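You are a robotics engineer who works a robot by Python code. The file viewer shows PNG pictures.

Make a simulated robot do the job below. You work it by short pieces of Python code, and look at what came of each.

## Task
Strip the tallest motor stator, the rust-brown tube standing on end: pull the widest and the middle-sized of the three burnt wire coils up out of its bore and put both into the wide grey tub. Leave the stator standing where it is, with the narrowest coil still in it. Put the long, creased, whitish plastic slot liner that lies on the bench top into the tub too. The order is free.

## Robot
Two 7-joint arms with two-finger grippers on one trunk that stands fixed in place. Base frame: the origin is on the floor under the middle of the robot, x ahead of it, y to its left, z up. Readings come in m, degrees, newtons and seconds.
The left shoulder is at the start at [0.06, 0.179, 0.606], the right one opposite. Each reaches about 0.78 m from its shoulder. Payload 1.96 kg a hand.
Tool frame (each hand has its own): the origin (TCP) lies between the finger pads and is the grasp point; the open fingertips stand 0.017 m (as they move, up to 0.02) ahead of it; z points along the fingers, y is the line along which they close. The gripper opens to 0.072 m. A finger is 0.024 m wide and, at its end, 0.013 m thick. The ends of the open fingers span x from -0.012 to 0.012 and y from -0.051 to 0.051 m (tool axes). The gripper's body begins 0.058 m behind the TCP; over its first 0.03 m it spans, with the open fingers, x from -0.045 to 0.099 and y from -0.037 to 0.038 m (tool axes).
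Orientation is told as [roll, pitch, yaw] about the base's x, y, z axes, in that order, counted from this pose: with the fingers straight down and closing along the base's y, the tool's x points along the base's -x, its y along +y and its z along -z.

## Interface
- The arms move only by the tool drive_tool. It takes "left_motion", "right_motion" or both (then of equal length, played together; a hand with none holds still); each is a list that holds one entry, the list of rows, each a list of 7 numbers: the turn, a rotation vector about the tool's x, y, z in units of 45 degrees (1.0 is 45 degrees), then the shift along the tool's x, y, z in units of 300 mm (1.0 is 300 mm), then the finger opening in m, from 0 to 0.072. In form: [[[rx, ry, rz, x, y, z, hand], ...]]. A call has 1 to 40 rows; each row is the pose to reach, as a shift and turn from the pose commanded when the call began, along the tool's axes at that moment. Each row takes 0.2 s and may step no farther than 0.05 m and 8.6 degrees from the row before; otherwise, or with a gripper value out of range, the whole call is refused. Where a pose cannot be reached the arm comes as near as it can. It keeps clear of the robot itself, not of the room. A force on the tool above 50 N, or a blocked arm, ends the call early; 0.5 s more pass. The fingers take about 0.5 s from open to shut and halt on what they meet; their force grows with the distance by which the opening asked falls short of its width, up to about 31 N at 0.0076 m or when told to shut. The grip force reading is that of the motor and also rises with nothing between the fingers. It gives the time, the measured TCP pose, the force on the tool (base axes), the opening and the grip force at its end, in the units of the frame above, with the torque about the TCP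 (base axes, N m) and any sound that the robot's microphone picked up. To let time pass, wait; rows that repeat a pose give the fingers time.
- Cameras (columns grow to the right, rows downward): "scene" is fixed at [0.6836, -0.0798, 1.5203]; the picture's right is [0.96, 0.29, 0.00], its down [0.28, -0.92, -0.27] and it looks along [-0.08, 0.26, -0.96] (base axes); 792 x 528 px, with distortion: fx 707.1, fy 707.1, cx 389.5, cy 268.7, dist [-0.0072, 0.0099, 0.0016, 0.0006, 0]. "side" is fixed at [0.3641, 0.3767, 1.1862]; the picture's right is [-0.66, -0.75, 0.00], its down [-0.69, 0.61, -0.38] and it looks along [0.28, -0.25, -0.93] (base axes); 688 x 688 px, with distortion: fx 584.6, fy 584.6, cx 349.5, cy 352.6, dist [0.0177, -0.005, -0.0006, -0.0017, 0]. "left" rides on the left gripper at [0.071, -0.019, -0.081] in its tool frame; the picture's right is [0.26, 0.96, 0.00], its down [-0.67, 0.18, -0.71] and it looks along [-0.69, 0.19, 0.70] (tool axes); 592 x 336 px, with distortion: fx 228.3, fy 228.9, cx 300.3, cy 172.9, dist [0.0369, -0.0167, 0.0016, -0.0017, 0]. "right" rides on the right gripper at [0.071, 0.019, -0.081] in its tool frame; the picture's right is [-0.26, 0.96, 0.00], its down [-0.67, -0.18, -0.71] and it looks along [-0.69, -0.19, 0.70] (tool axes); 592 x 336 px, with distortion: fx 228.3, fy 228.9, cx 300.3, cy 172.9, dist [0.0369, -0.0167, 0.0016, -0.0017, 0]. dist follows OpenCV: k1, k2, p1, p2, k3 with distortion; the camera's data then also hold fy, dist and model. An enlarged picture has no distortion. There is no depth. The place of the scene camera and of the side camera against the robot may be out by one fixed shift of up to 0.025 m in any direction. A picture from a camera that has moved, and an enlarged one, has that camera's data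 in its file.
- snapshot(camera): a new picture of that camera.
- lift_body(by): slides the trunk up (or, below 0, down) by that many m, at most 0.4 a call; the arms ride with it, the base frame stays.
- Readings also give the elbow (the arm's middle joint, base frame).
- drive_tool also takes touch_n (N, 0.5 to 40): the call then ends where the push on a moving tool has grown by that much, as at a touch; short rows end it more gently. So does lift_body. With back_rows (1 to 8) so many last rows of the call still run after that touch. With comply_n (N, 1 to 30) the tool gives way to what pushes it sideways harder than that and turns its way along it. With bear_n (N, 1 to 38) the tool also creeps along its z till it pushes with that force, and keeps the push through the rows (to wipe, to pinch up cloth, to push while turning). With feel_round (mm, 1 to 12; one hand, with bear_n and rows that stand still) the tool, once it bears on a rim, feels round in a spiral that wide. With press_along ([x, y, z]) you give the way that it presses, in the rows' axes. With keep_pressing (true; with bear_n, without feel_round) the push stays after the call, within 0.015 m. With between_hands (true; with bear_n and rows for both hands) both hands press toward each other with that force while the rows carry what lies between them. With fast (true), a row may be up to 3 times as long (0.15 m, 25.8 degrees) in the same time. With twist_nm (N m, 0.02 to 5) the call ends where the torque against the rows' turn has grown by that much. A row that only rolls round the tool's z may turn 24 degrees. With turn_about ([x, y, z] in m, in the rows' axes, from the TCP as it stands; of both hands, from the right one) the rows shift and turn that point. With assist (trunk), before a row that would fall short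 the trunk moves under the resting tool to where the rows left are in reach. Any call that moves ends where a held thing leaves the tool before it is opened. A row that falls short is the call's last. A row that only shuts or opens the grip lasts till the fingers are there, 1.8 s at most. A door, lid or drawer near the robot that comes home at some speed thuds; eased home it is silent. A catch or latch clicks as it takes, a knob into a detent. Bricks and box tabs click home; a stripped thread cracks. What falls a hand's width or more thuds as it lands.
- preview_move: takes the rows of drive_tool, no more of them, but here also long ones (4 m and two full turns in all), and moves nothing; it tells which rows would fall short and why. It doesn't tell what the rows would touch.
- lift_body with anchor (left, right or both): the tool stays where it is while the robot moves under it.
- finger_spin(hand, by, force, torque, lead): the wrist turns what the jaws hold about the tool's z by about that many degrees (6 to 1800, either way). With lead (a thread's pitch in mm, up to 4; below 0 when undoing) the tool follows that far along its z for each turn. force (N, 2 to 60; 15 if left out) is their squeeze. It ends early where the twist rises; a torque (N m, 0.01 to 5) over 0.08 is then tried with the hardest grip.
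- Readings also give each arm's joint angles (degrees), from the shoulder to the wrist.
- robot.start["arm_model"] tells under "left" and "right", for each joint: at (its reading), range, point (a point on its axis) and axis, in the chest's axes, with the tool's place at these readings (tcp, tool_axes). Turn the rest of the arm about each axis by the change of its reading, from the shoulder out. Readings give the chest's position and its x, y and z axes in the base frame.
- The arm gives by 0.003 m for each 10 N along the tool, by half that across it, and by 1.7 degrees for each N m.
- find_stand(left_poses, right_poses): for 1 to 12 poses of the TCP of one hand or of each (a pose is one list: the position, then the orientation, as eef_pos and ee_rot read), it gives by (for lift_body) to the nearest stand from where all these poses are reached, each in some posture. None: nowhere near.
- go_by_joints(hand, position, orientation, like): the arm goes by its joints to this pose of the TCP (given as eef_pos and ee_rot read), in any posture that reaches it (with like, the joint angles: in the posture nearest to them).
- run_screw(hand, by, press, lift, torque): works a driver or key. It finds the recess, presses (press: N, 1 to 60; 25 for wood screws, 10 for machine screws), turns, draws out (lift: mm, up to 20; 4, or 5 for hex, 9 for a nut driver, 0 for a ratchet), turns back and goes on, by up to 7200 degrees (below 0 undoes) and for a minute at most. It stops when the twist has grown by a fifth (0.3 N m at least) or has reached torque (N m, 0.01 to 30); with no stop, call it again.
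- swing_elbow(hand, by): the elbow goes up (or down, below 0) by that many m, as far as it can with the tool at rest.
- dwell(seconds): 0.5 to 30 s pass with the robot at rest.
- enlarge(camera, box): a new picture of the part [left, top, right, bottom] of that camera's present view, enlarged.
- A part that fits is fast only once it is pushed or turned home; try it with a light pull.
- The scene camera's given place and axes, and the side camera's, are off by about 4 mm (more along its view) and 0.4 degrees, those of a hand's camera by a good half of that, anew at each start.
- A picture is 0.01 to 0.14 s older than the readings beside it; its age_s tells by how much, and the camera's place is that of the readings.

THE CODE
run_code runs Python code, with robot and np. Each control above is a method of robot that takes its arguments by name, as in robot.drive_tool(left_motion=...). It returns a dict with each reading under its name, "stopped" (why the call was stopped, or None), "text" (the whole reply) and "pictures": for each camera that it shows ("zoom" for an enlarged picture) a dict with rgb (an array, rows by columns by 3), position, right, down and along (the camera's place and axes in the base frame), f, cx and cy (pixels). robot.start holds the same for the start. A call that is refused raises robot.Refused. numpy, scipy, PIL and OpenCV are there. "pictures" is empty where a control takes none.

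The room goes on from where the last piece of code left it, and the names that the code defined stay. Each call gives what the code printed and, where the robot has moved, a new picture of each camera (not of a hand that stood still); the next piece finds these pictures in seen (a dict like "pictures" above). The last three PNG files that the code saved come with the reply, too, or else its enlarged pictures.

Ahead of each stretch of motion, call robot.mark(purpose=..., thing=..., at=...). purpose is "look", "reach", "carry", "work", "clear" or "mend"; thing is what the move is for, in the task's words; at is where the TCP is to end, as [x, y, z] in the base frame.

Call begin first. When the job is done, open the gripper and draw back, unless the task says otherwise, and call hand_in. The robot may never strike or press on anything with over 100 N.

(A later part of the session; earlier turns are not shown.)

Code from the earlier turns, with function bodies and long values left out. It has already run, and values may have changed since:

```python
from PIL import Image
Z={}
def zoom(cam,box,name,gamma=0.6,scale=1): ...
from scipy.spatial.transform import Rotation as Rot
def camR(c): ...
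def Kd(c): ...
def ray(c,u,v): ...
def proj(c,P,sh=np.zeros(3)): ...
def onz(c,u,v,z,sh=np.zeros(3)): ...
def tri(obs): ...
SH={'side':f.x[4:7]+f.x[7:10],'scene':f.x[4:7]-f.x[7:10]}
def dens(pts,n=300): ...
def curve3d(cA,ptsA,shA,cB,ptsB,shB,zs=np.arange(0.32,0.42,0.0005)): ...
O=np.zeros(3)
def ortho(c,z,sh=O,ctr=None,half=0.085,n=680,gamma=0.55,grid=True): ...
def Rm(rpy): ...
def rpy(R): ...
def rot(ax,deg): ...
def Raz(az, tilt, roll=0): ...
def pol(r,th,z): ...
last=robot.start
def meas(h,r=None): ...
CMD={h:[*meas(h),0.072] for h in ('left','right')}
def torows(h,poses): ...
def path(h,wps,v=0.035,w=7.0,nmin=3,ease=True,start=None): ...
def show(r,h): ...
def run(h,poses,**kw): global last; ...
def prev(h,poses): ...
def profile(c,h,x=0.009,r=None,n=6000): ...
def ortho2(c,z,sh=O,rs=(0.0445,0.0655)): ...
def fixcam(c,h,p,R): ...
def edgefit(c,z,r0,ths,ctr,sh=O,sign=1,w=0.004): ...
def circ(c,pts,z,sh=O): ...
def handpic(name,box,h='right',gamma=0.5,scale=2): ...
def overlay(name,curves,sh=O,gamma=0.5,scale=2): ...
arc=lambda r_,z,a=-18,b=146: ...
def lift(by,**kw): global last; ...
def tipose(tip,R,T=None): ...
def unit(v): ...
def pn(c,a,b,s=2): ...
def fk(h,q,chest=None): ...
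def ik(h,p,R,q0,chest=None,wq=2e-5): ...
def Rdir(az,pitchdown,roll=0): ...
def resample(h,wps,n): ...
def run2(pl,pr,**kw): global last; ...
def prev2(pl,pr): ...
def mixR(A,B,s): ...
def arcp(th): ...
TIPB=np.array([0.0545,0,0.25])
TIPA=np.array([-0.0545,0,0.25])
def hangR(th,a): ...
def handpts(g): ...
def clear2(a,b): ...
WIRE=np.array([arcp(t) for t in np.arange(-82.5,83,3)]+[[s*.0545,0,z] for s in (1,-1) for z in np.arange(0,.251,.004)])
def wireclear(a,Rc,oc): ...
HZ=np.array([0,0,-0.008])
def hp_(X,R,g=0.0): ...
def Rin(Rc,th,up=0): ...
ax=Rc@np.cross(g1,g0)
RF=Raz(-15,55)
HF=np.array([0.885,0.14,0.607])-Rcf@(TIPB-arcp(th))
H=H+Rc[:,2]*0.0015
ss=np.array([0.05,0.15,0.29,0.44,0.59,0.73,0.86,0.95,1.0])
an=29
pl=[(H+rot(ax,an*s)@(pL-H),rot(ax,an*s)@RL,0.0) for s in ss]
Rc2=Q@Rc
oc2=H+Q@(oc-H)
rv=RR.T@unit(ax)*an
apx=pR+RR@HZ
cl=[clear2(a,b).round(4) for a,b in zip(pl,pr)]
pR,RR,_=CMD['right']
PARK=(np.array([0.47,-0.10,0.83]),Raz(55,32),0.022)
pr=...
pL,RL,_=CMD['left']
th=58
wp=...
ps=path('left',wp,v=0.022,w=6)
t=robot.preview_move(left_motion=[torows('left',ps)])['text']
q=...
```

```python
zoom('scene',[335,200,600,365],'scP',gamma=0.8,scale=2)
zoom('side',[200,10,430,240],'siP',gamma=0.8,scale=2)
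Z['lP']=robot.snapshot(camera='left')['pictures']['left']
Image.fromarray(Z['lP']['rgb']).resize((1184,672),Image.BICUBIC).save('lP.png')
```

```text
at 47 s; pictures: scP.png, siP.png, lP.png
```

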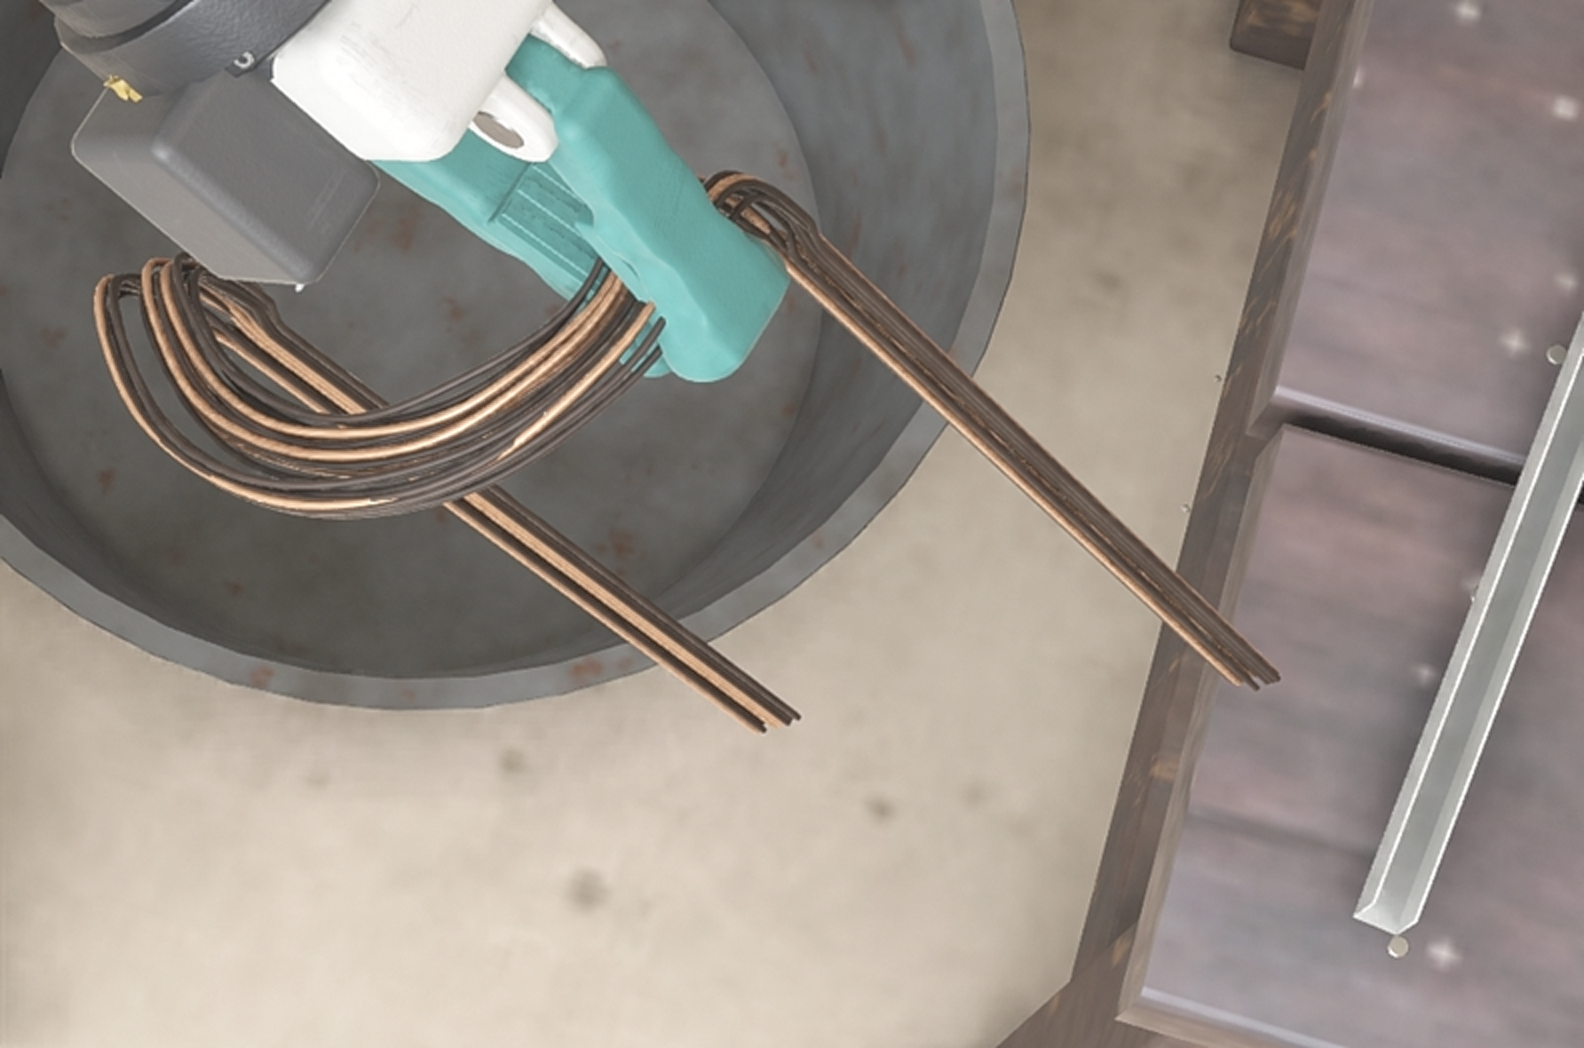

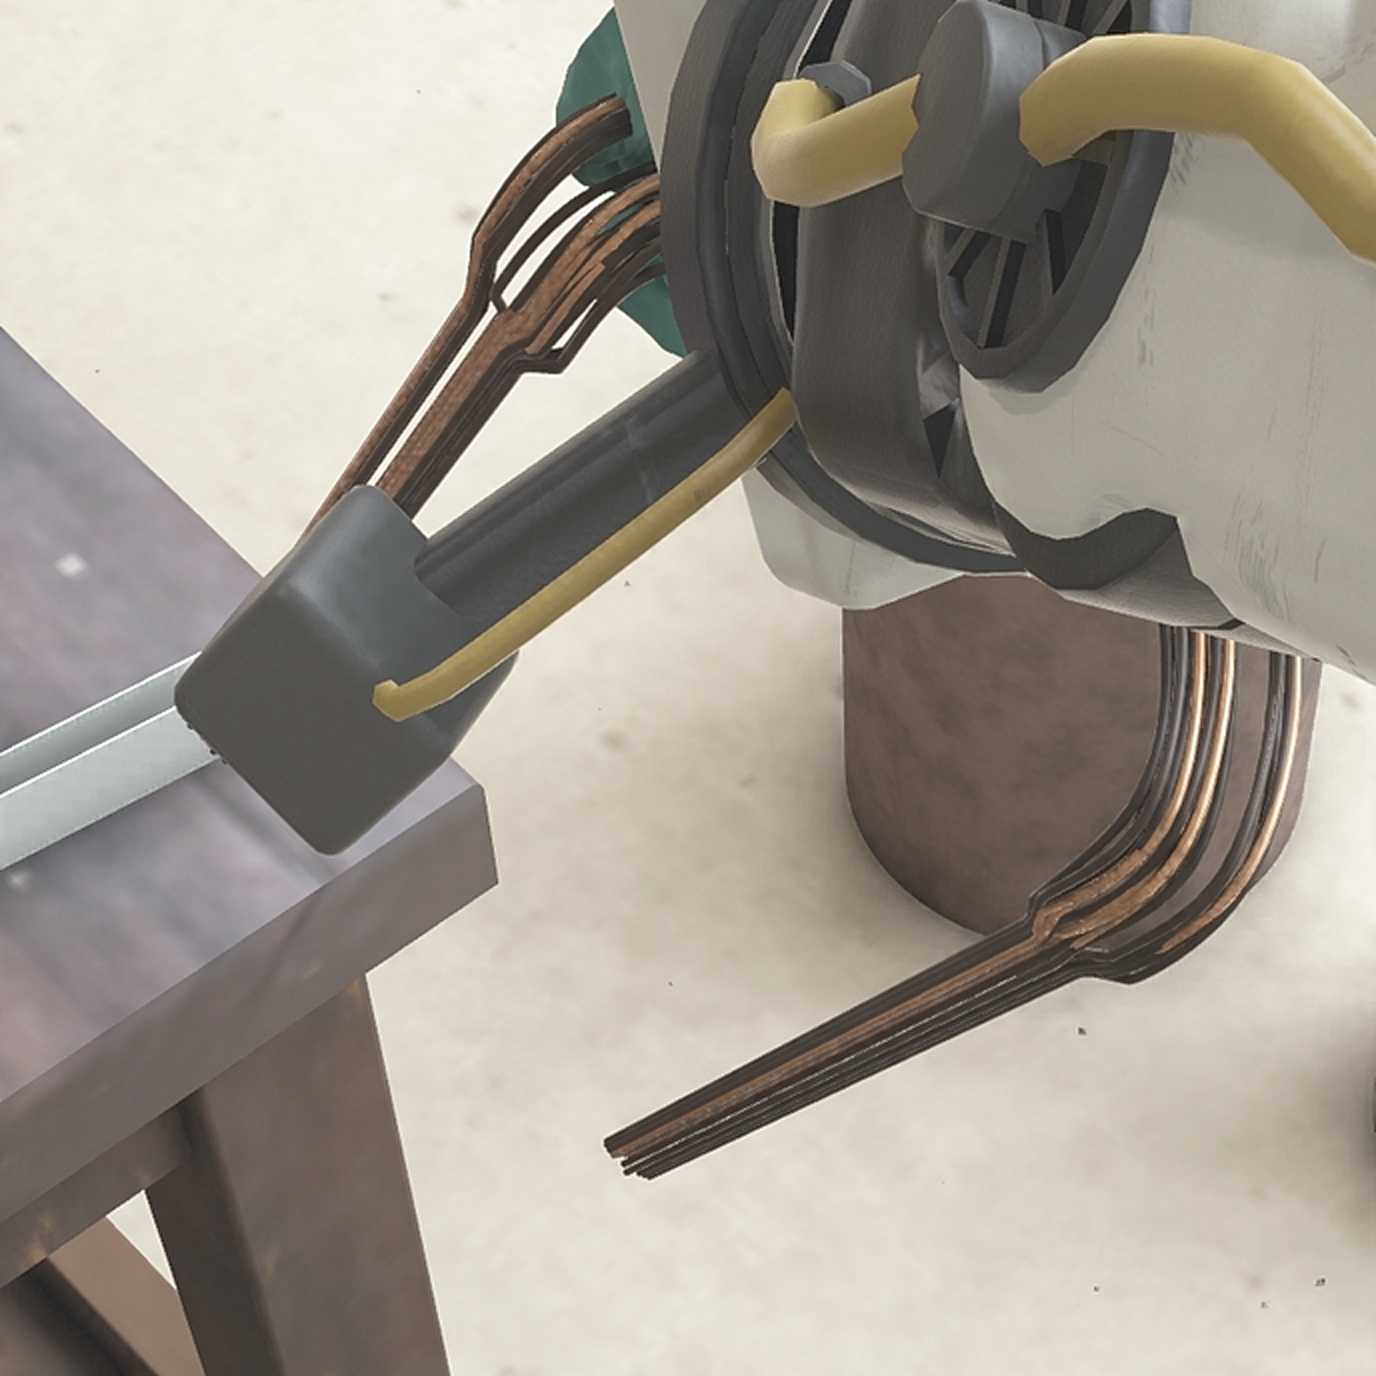

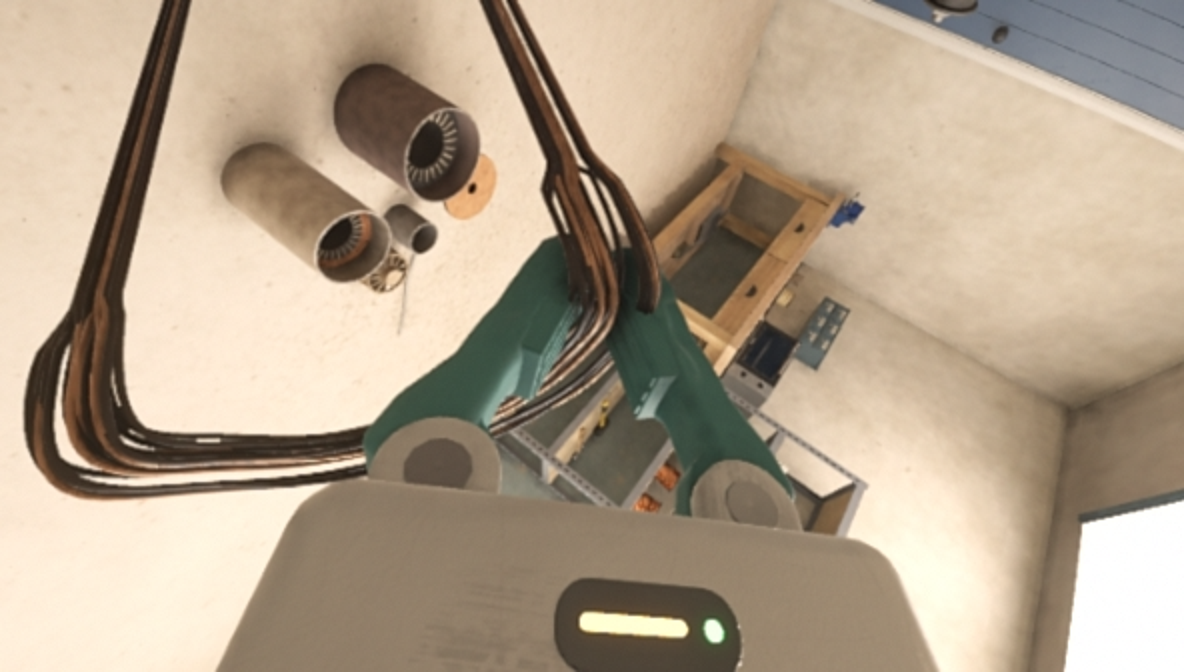

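```python
tA,eA=tri([(Z['siP'],625/2,1163/2,SH['side']),(Z['scP'],781/2,725/2,SH['scene'])])
tB,eB=tri([(Z['siP'],206/2,746/2,SH['side']),(Z['scP'],1258/2,684/2,SH['scene'])])
N=np.array([pn(Z['siP'],(625,1163),(1055,948)),pn(Z['siP'],(206,746),(493,330)),pn(Z['scP'],(781,725),(255,340)),pn(Z['scP'],(1258,684),(806,255))])
dl=np.linalg.svd(N)[2][-1];dl*=-np.sign(dl[2])
print(tA,eA,tB,eB,np.linalg.norm(tA-tB),dl,N@dl,dl@unit(tA-tB))
print('still?',proj(seen['scene'],[tA,tB],SH['scene']))
pL,RL,_=CMD['left'];LA=RL.T@(tA-pL);LB=RL.T@(tB-pL);LD=RL.T@dl
print(tA-pL,tB-pL)
```

```text
[0.72713182 0.12053911 0.5937364 ] [0.001, 0.001] [0.81711651 0.14394261 0.65315944] [0.0011, 0.0011] 0.11034521543163442 [ 0.56204779 -0.00798069 -0.82706626] [ 0.00297095 -0.00316252 -0.00495393  0.00361976] -0.011256702566260927
still? [[466.42169208 315.80727359]
 [546.36152926 308.86244018]]
[ 0.0508019  -0.0077648  -0.26167499] [ 0.14078659  0.01563871 -0.20225194]
at 47 s; pictures: none, as the robot has not moved
```

```python
def rk(tip): return (np.array(tip)-RL@LB,RL,0.0)
ps=path('left',[rk([0.862,0.143,0.644]),rk([0.885,0.142,0.629]),rk([0.8895,0.142,0.6075])],v=0.010)
t=robot.preview_move(left_motion=[torows('left',ps)])['text'];print(t,len(ps))
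if 'every row' in t:
    r=run('left',ps)
    zoom('scene',[480,180,680,380],'scQ',gamma=0.9,scale=2)
    zoom('side',[50,20,320,290],'siQ',gamma=0.9,scale=2)
```

```text
every row is in reach 12
t 50.2 stop None {'eef_pos': [0.7482, 0.1259, 0.8105], 'ee_rot': [55.1, 0.2, -105.0], 'force': [0.5, -0.7, -2.5], 'moment': [-0.01, 0.0, -0.04], 'finger_gap': 0.0, 'gripper_force': 26.0, 'joint angles': [19.8, 63.7, 41.7, 61.1, -55.0, 13.5, -73.1], 'elbow': [0.3033, 0.2445, 1.0144]} chest z 0.9136
{"left joints allow a turn about the tool's z of": [110.0, -330.0]}
at 50 s; pictures: scene, left, side, scQ.png, siQ.png
```

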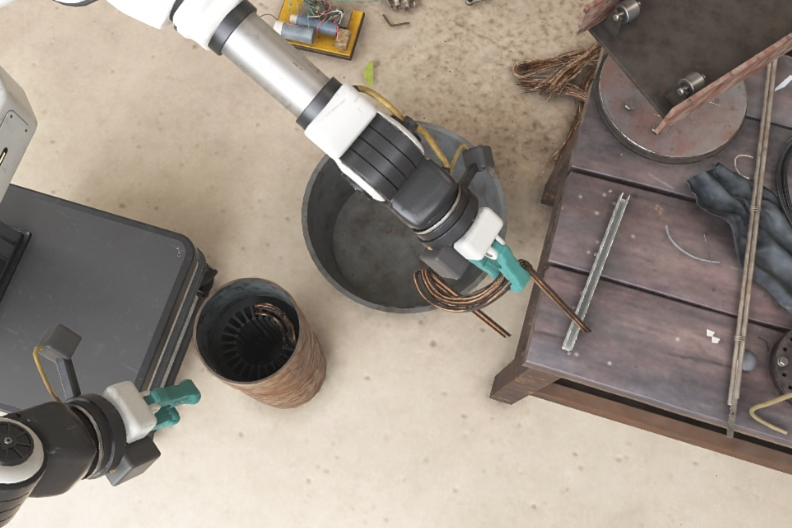

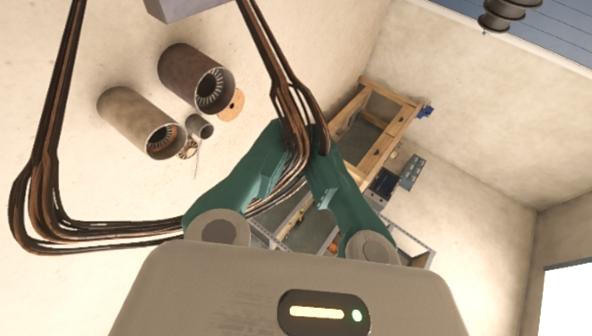

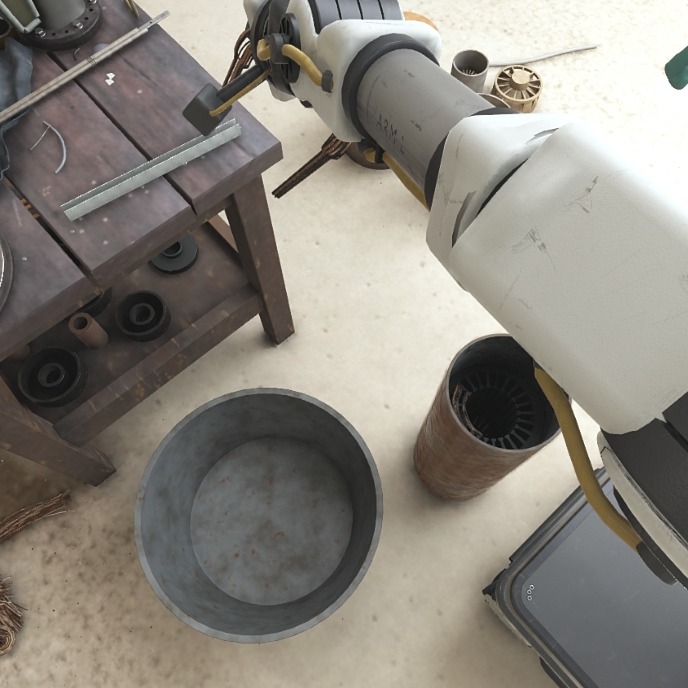

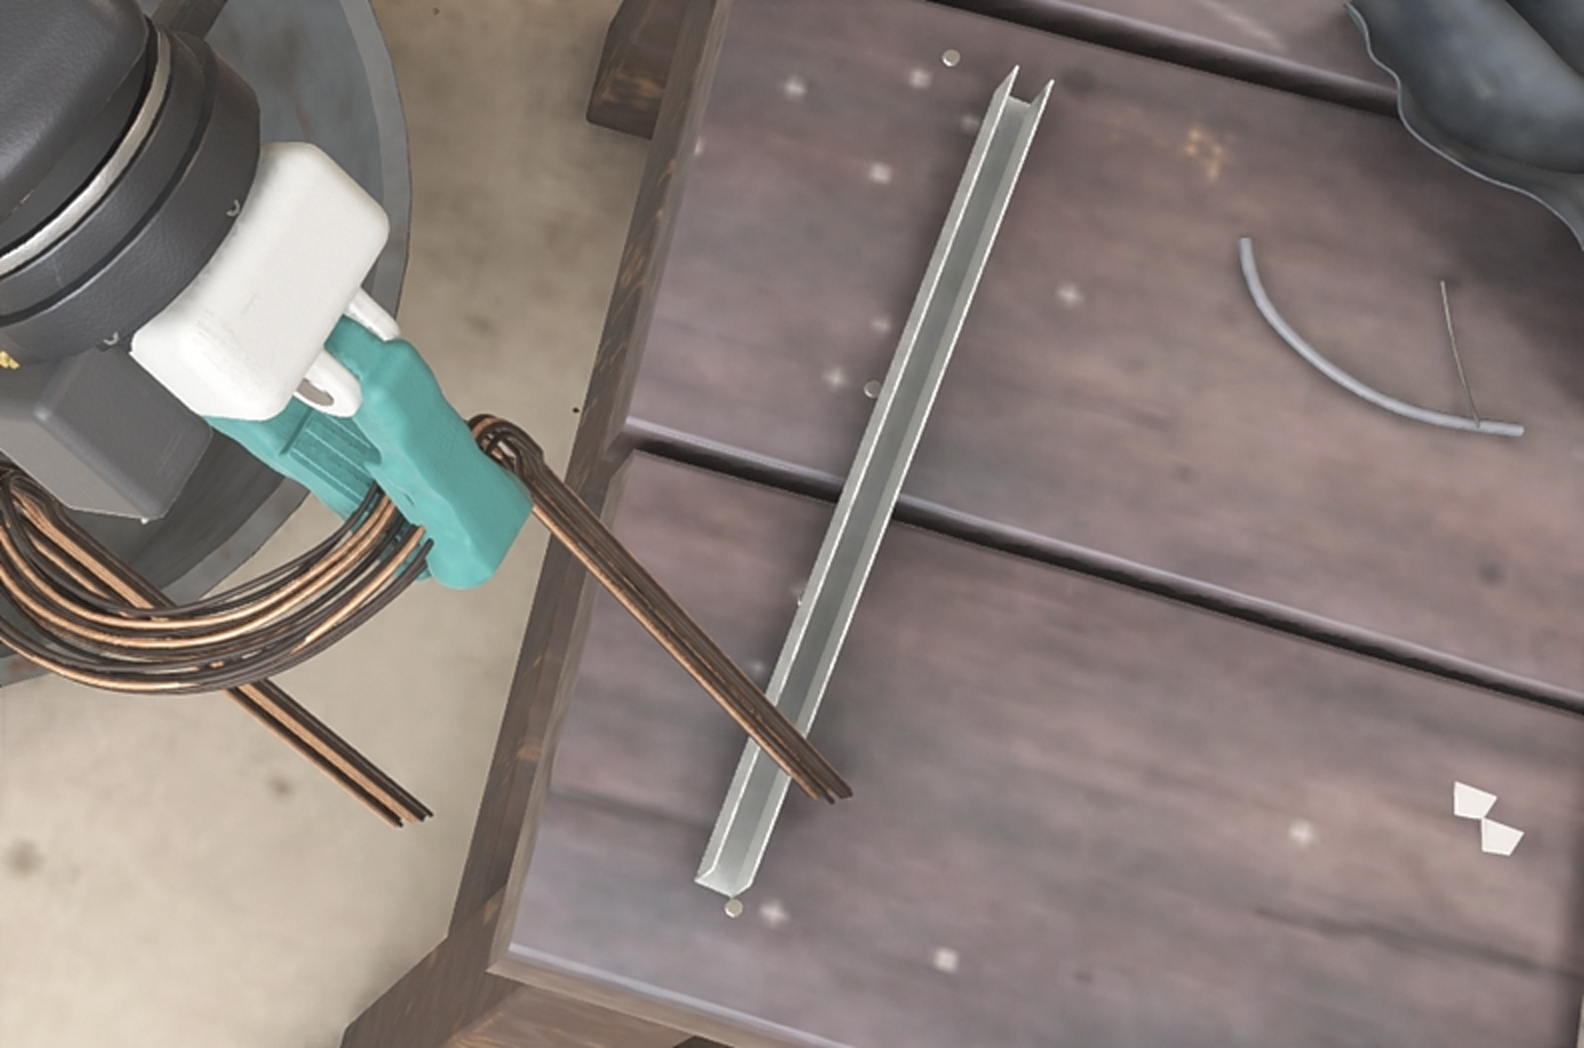

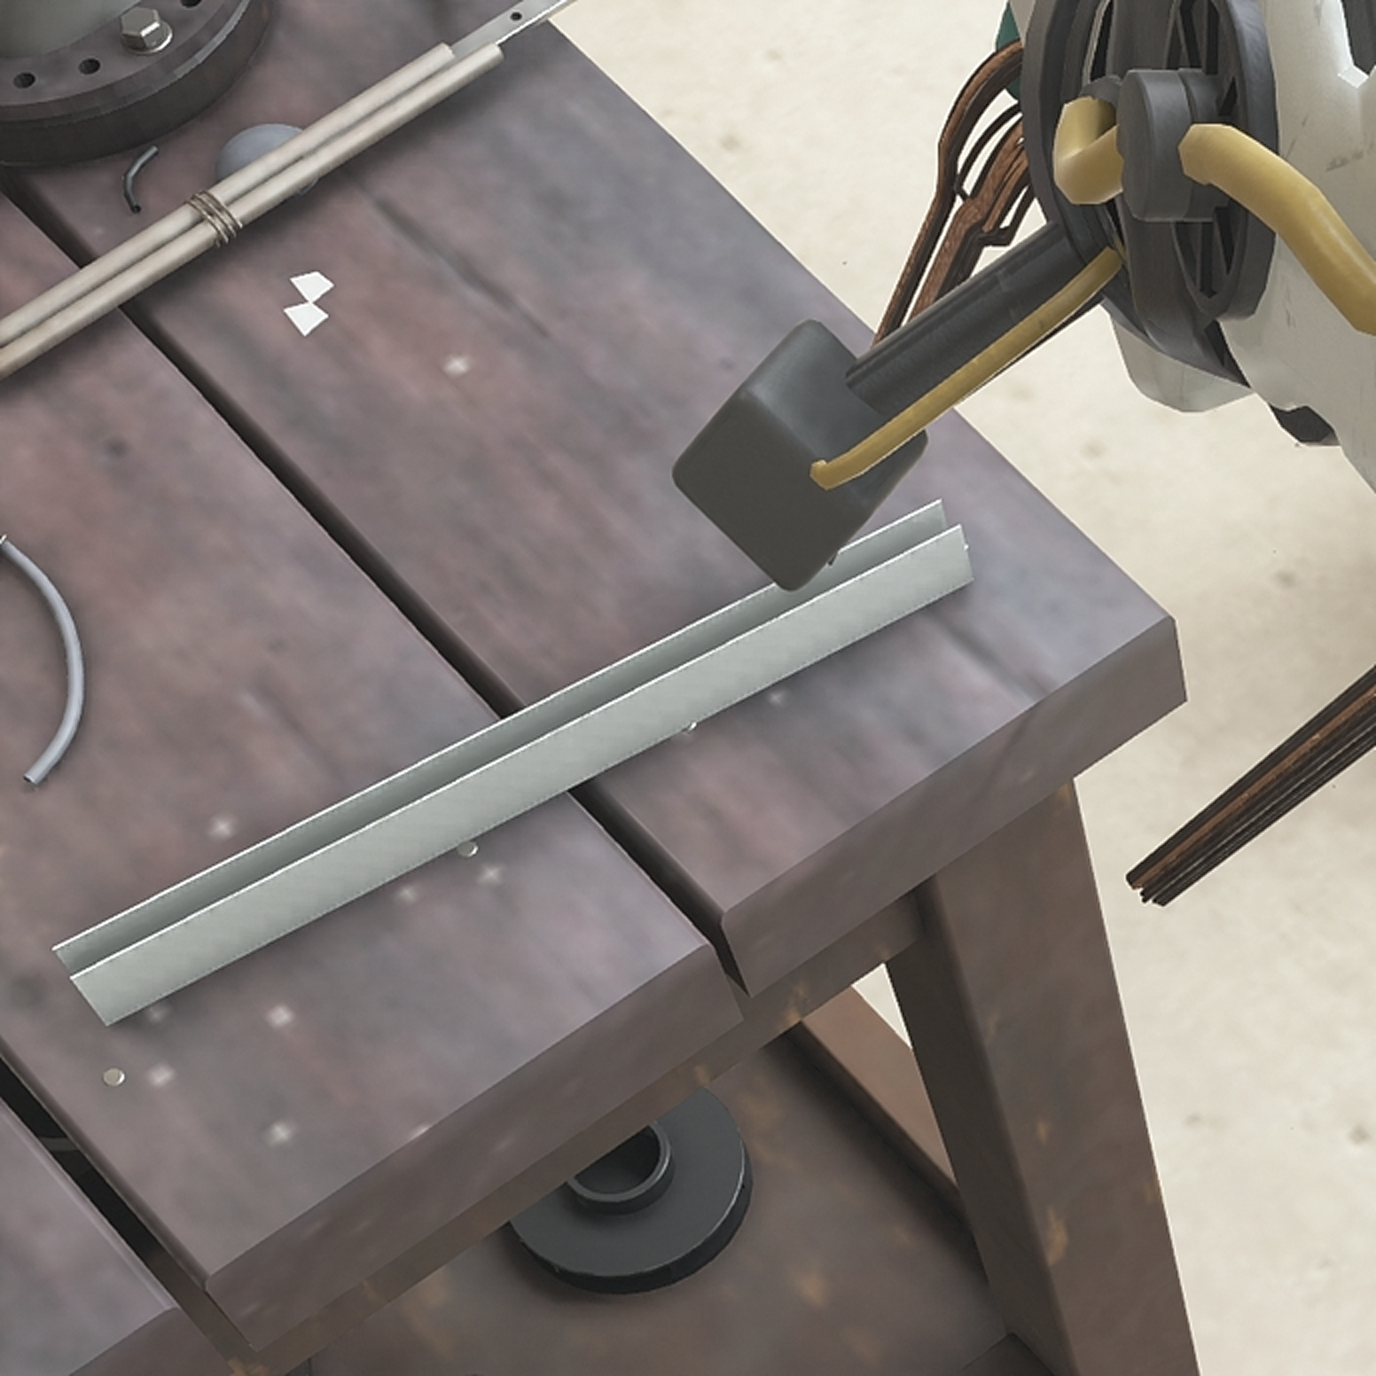

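```python
tA,eA=tri([(Z['siQ'],1144/2,893/2,SH['side']),(Z['scQ'],415/2,822/2,SH['scene'])]);print(tA,eA)
p=CMD['left'][0]
for z in (0.600,0.603,0.606,0.609,0.612):
    X=onz(Z['scQ'],834/2,798/2,z,SH['scene']);print(X.round(4),np.linalg.norm(X-tA).round(4),(np.linalg.norm(X-p)-np.linalg.norm(LB)).round(4))
```

```text
[0.79283309 0.12046225 0.54638157] [0.0011, 0.0011]
[0.8848 0.144  0.6   ] 0.109 0.0037
[0.8841 0.1433 0.603 ] 0.1098 0.0008
[0.8835 0.1425 0.606 ] 0.1107 -0.0021
[0.8828 0.1417 0.609 ] 0.1117 -0.005
[0.8822 0.1409 0.612 ] 0.1127 -0.0079
at 50 s; pictures: none, as the robot has not moved
```

```python
P0=CMD['left'][0].copy()
def rake(deg): 
    a=np.radians(-97-deg);a0=np.radians(-97)
    return (P0+[0.1436*(np.cos(a)-np.cos(a0)),0.1436*(np.sin(a)-np.sin(a0)),0.002],RL,0.0)
robot.mark(purpose='work',thing='slot liner, raked until its end overhangs the bench edge',at=rake(28)[0].round(4).tolist())
r=run('left',path('left',[rake(6),rake(12),rake(18)],v=0.005))
zoom('scene',[480,180,680,380],'scQ',gamma=0.9,scale=1.5)
zoom('side',[50,20,320,290],'siQ',gamma=0.9,scale=1.5);
```

```text
t 52.8 stop None {'eef_pos': [0.7059, 0.1379, 0.8125], 'ee_rot': [55.1, 0.2, -104.9], 'force': [0.5, 0.0, -2.6], 'moment': [0.05, -0.01, 0.02], 'finger_gap': 0.0, 'gripper_force': 26.2, 'joint angles': [20.5, 50.9, 31.3, 79.1, -54.5, 3.1, -63.1], 'elbow': [0.2794, 0.243, 1.0634]} chest z 0.9136
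{"left joints allow a turn about the tool's z of": [130.0, -360.0]}
at 53 s; pictures: scene, left, side, scQ.png, siQ.png
```

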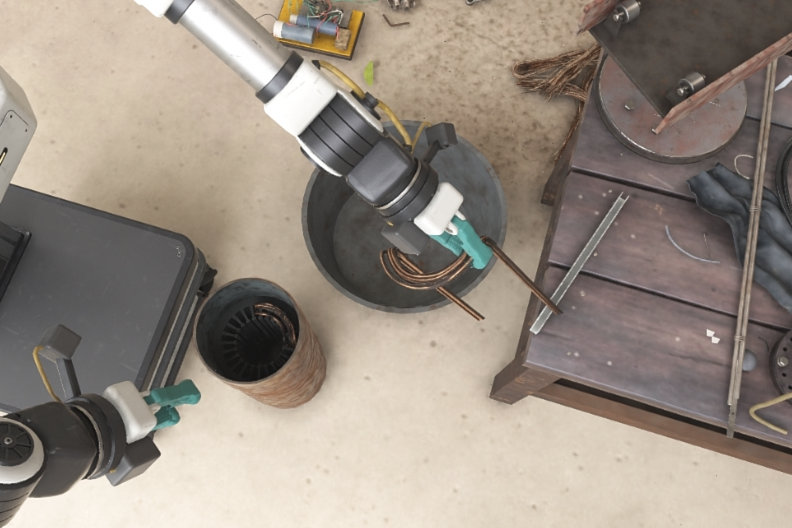

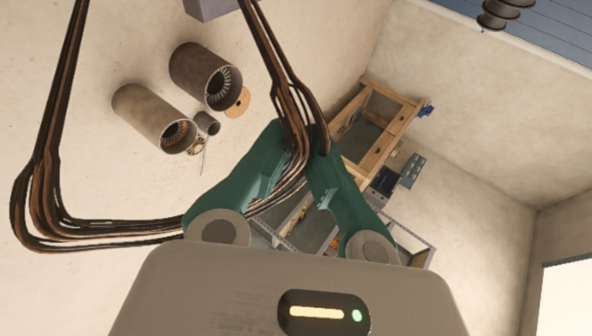

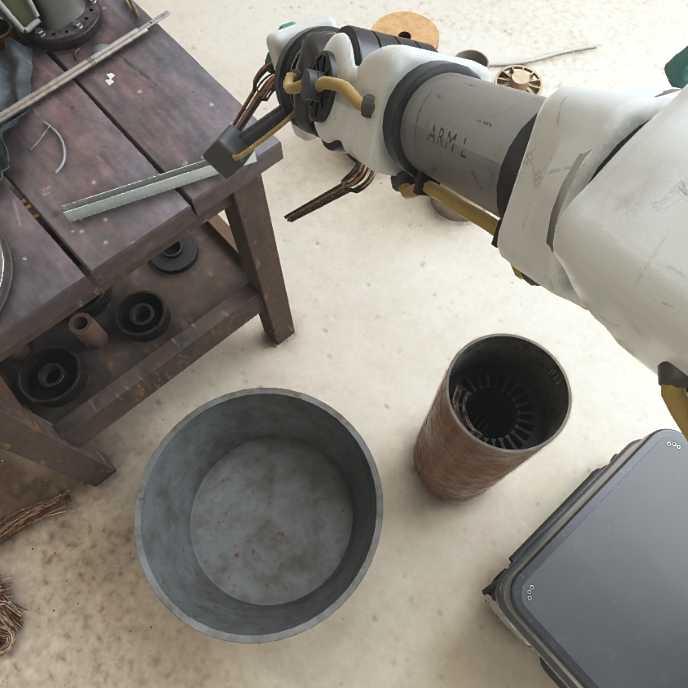

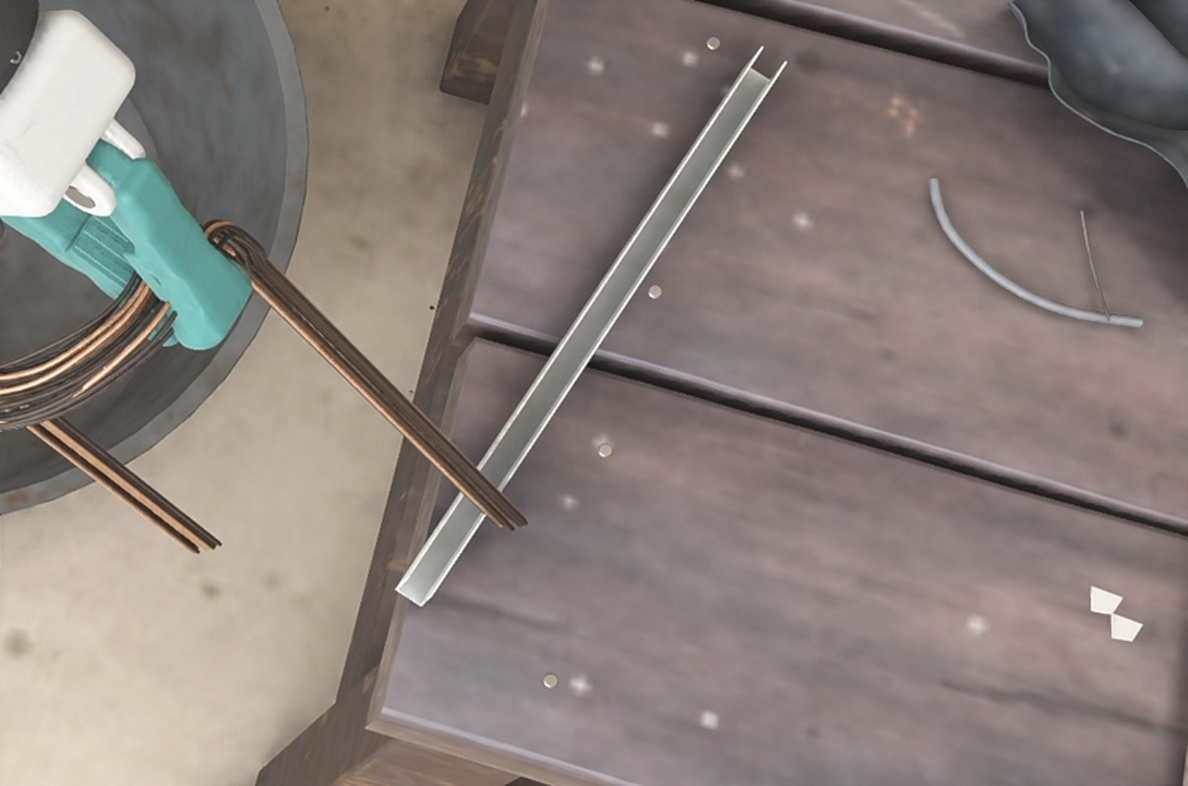

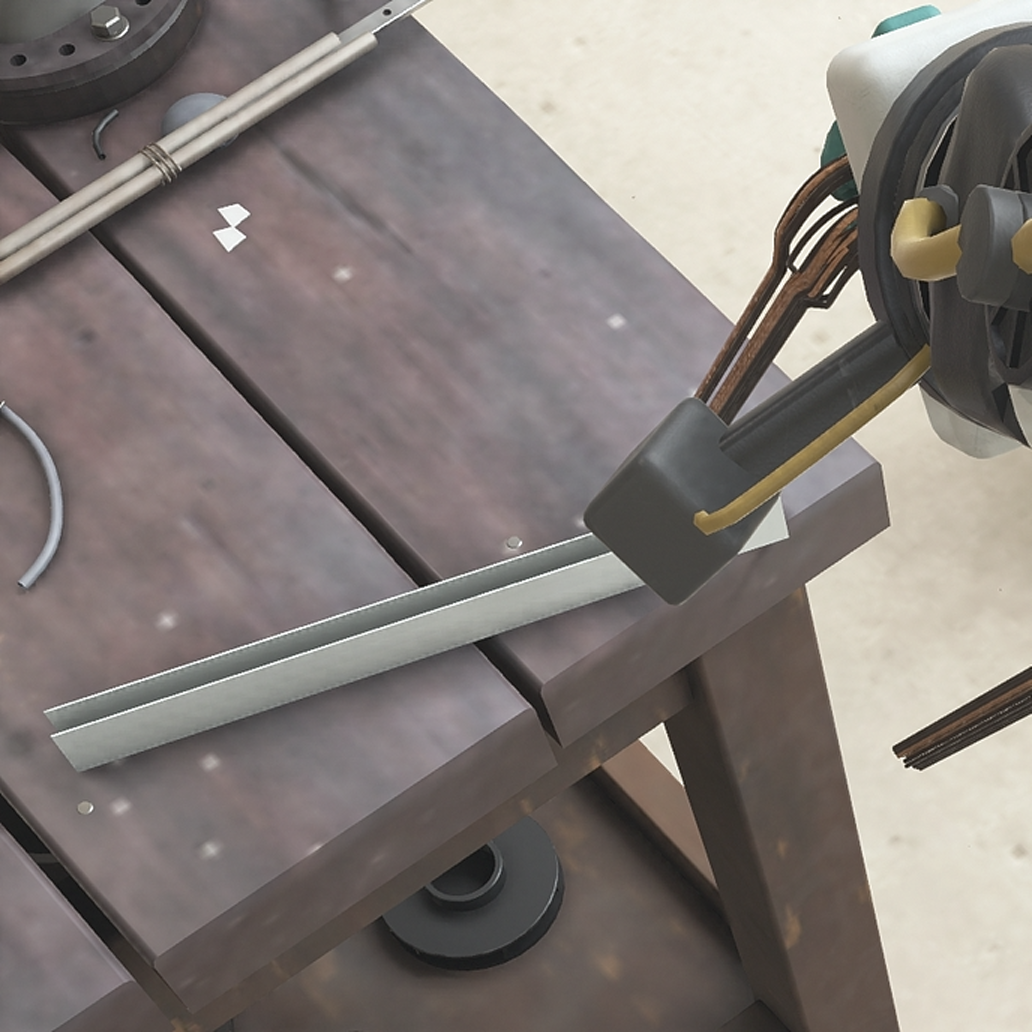

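```python
En=onz(Z['scQ'],409/1.5,598/1.5,0.6005,SH['scene']);Ef=onz(Z['scQ'],774/1.5,55/1.5,0.618,SH['scene'])
az0=np.arctan2(Ef[1]-En[1],Ef[0]-En[0]);az1=np.arccos((Ef[0]-0.781)/0.23)
print(En,Ef,np.degrees([az0,az1]))
dp=0.192;dv=-dp*np.array([np.cos(az1)-np.cos(az0),np.sin(az1)-np.sin(az0),0]);print(dv)
r=run('left',path('left',[(CMD['left'][0]+dv,RL,0.0)],v=0.005))
zoom('scene',[480,180,680,380],'scQ',gamma=0.9,scale=1.5)
zoom('side',[50,20,320,290],'siQ',gamma=0.9,scale=1.5);
```

```text
[0.8156941  0.12315551 0.6005    ] [0.88854692 0.34020999 0.618     ] [71.44603217 62.12168572]
[-0.02868433  0.01230368 -0.        ]
t 55.0 stop None {'eef_pos': [0.6765, 0.1504, 0.8109], 'ee_rot': [55.1, 0.0, -104.9], 'force': [1.1, -0.6, -2.7], 'moment': [-0.01, -0.02, 0.0], 'finger_gap': 0.0, 'gripper_force': 26.3, 'joint angles': [20.0, 43.9, 25.3, 88.8, -52.5, -3.4, -60.9], 'elbow': [0.2635, 0.2366, 1.0872]} chest z 0.9136
{"left joints allow a turn about the tool's z of": [210.0, -360.0]}
at 55 s; pictures: scene, left, side, scQ.png, siQ.png
```

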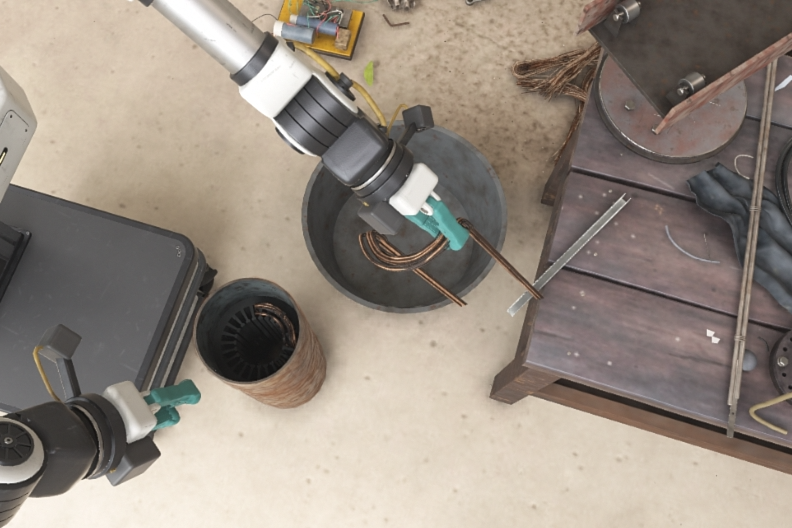

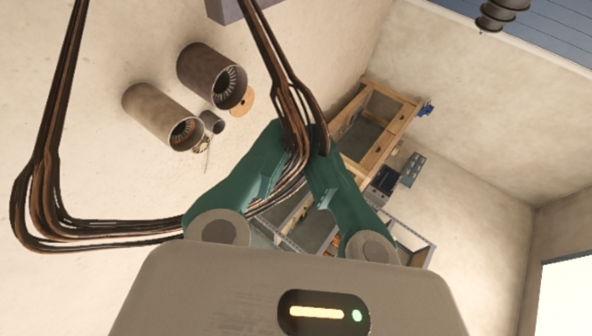

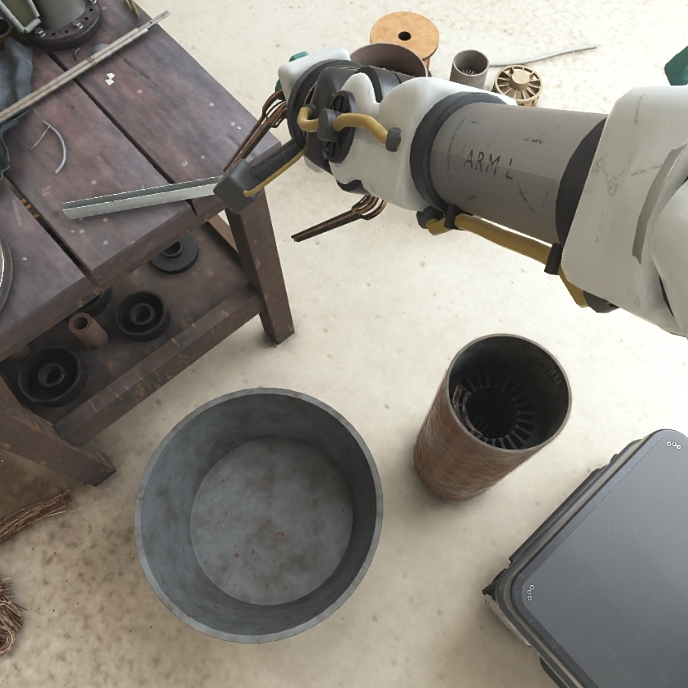

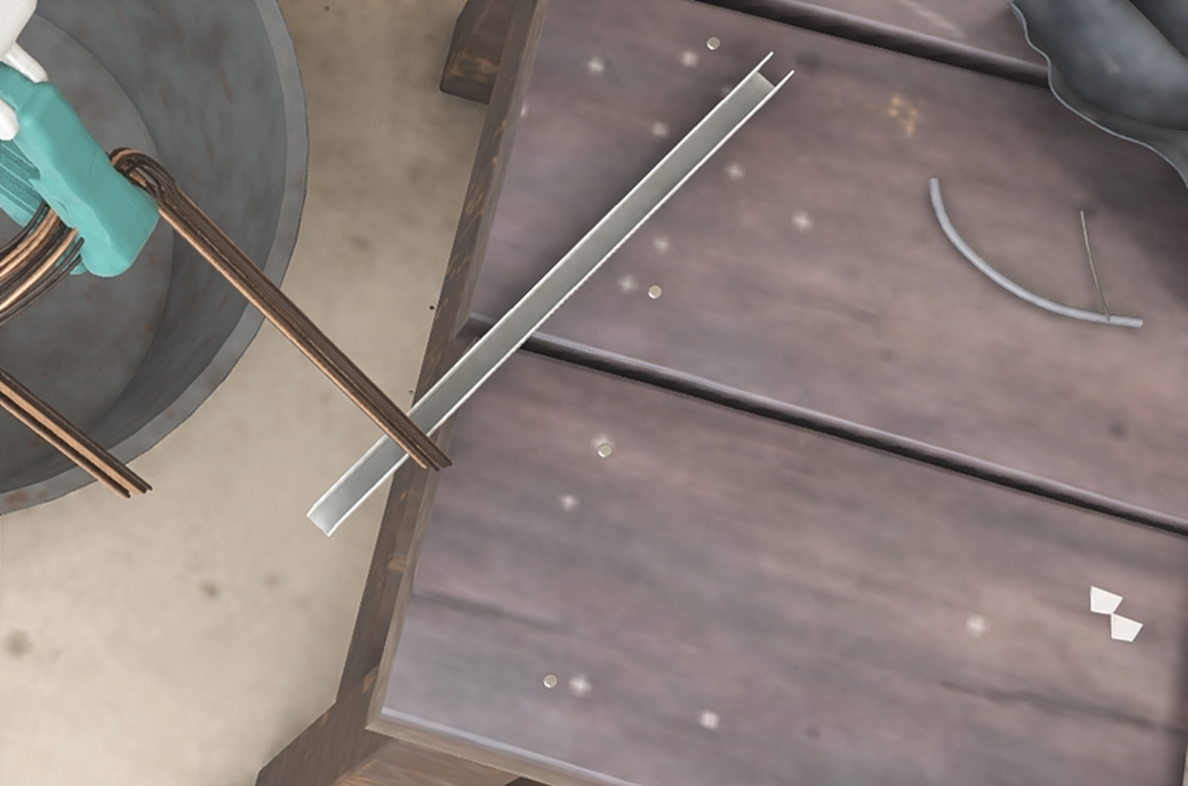

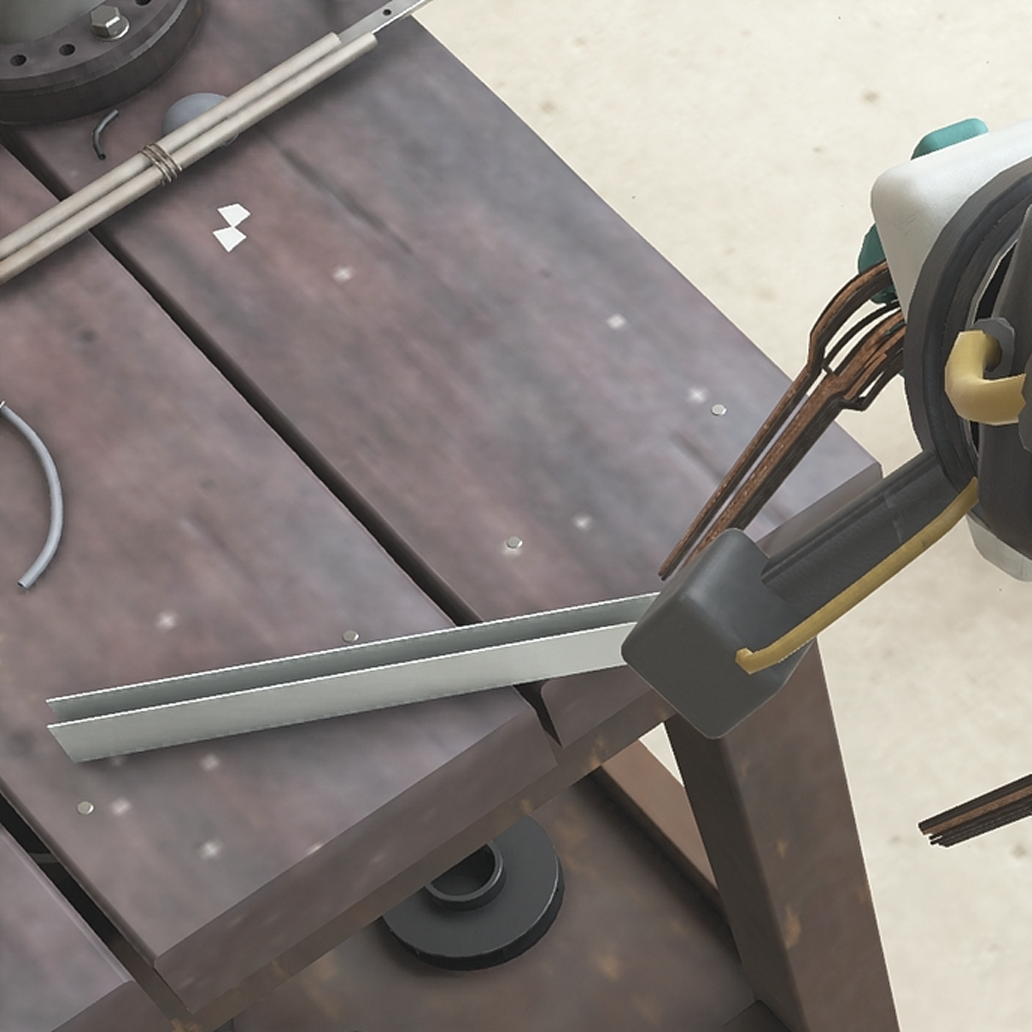

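```python
TUB=np.array([0.570,0.388,0.0]);ut=np.array([np.cos(np.radians(22)),np.sin(np.radians(22)),0]);vt=np.array([-ut[1],ut[0],0])
def tp(s,l,z): return TUB+ut*s+vt*l+[0,0,z]
p0=CMD['left'][0]
ps=path('left',[(p0+[0.003,-0.001,0.032],RL,0.0),(p0+[-0.05,0.06,0.045],Raz(-13,50),0.0),hp_([0.585,0.33,0.77],Raz(-9,38)),hp_(tp(0.008,0.025,0.645),Raz(-6,30))],v=0.022)
t=robot.preview_move(left_motion=[torows('left',ps)])['text'];print(t,len(ps))
for p_,R_,g in ps[:12]:
    a=np.degrees(np.arctan2(R_[1,0],R_[0,0]))-90;Yz=rot([0,0,1],a+15)
    print((p_+Yz@[0.136,0.016,-0.206]).round(3),(p_+Yz@[0.045,-0.006,-0.264]).round(3))
if 'every row' in t:
    robot.mark(purpose='carry',thing='widest burnt wire coil, into the wide grey tub',at=tp(-0.12,-0.02,0.10).round(4).tolist())
    r=run('left',ps)
    zoom('scene',[480,180,680,380],'scR',gamma=0.9,scale=2)
    zoom('side',[50,90,300,340],'siR',gamma=0.9,scale=2)
```

```text
every row is in reach 22
[0.814 0.167 0.614] [0.723 0.145 0.556]
[0.816 0.166 0.63 ] [0.725 0.144 0.572]
[0.808 0.174 0.644] [0.717 0.152 0.586]
[0.793 0.19  0.647] [0.702 0.167 0.589]
[0.779 0.207 0.649] [0.688 0.183 0.591]
[0.766 0.225 0.651] [0.676 0.2   0.593]
[0.756 0.245 0.649] [0.666 0.219 0.591]
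[0.749 0.265 0.641] [0.659 0.238 0.583]
[0.743 0.283 0.63 ] [0.654 0.255 0.572]
[0.738 0.3   0.616] [0.649 0.271 0.558]
[0.734 0.315 0.602] [0.645 0.286 0.544]
[0.73  0.331 0.587] [0.642 0.301 0.529]
t 59.8 stop None {'eef_pos': [0.5706, 0.4155, 0.638], 'ee_rot': [29.8, 0.0, -95.9], 'force': [-0.6, -0.3, -2.7], 'moment': [0.0, 0.0, 0.01], 'finger_gap': 0.0, 'gripper_force': 26.7, 'joint angles': [61.6, 74.1, 48.4, 78.5, -56.5, 25.2, -98.1], 'elbow': [0.2084, 0.4004, 0.9681]} chest z 0.9157
{"left joints allow a turn about the tool's z of": [80.0, -350.0]}
at 60 s; pictures: scene, left, side, scR.png, siR.png
```

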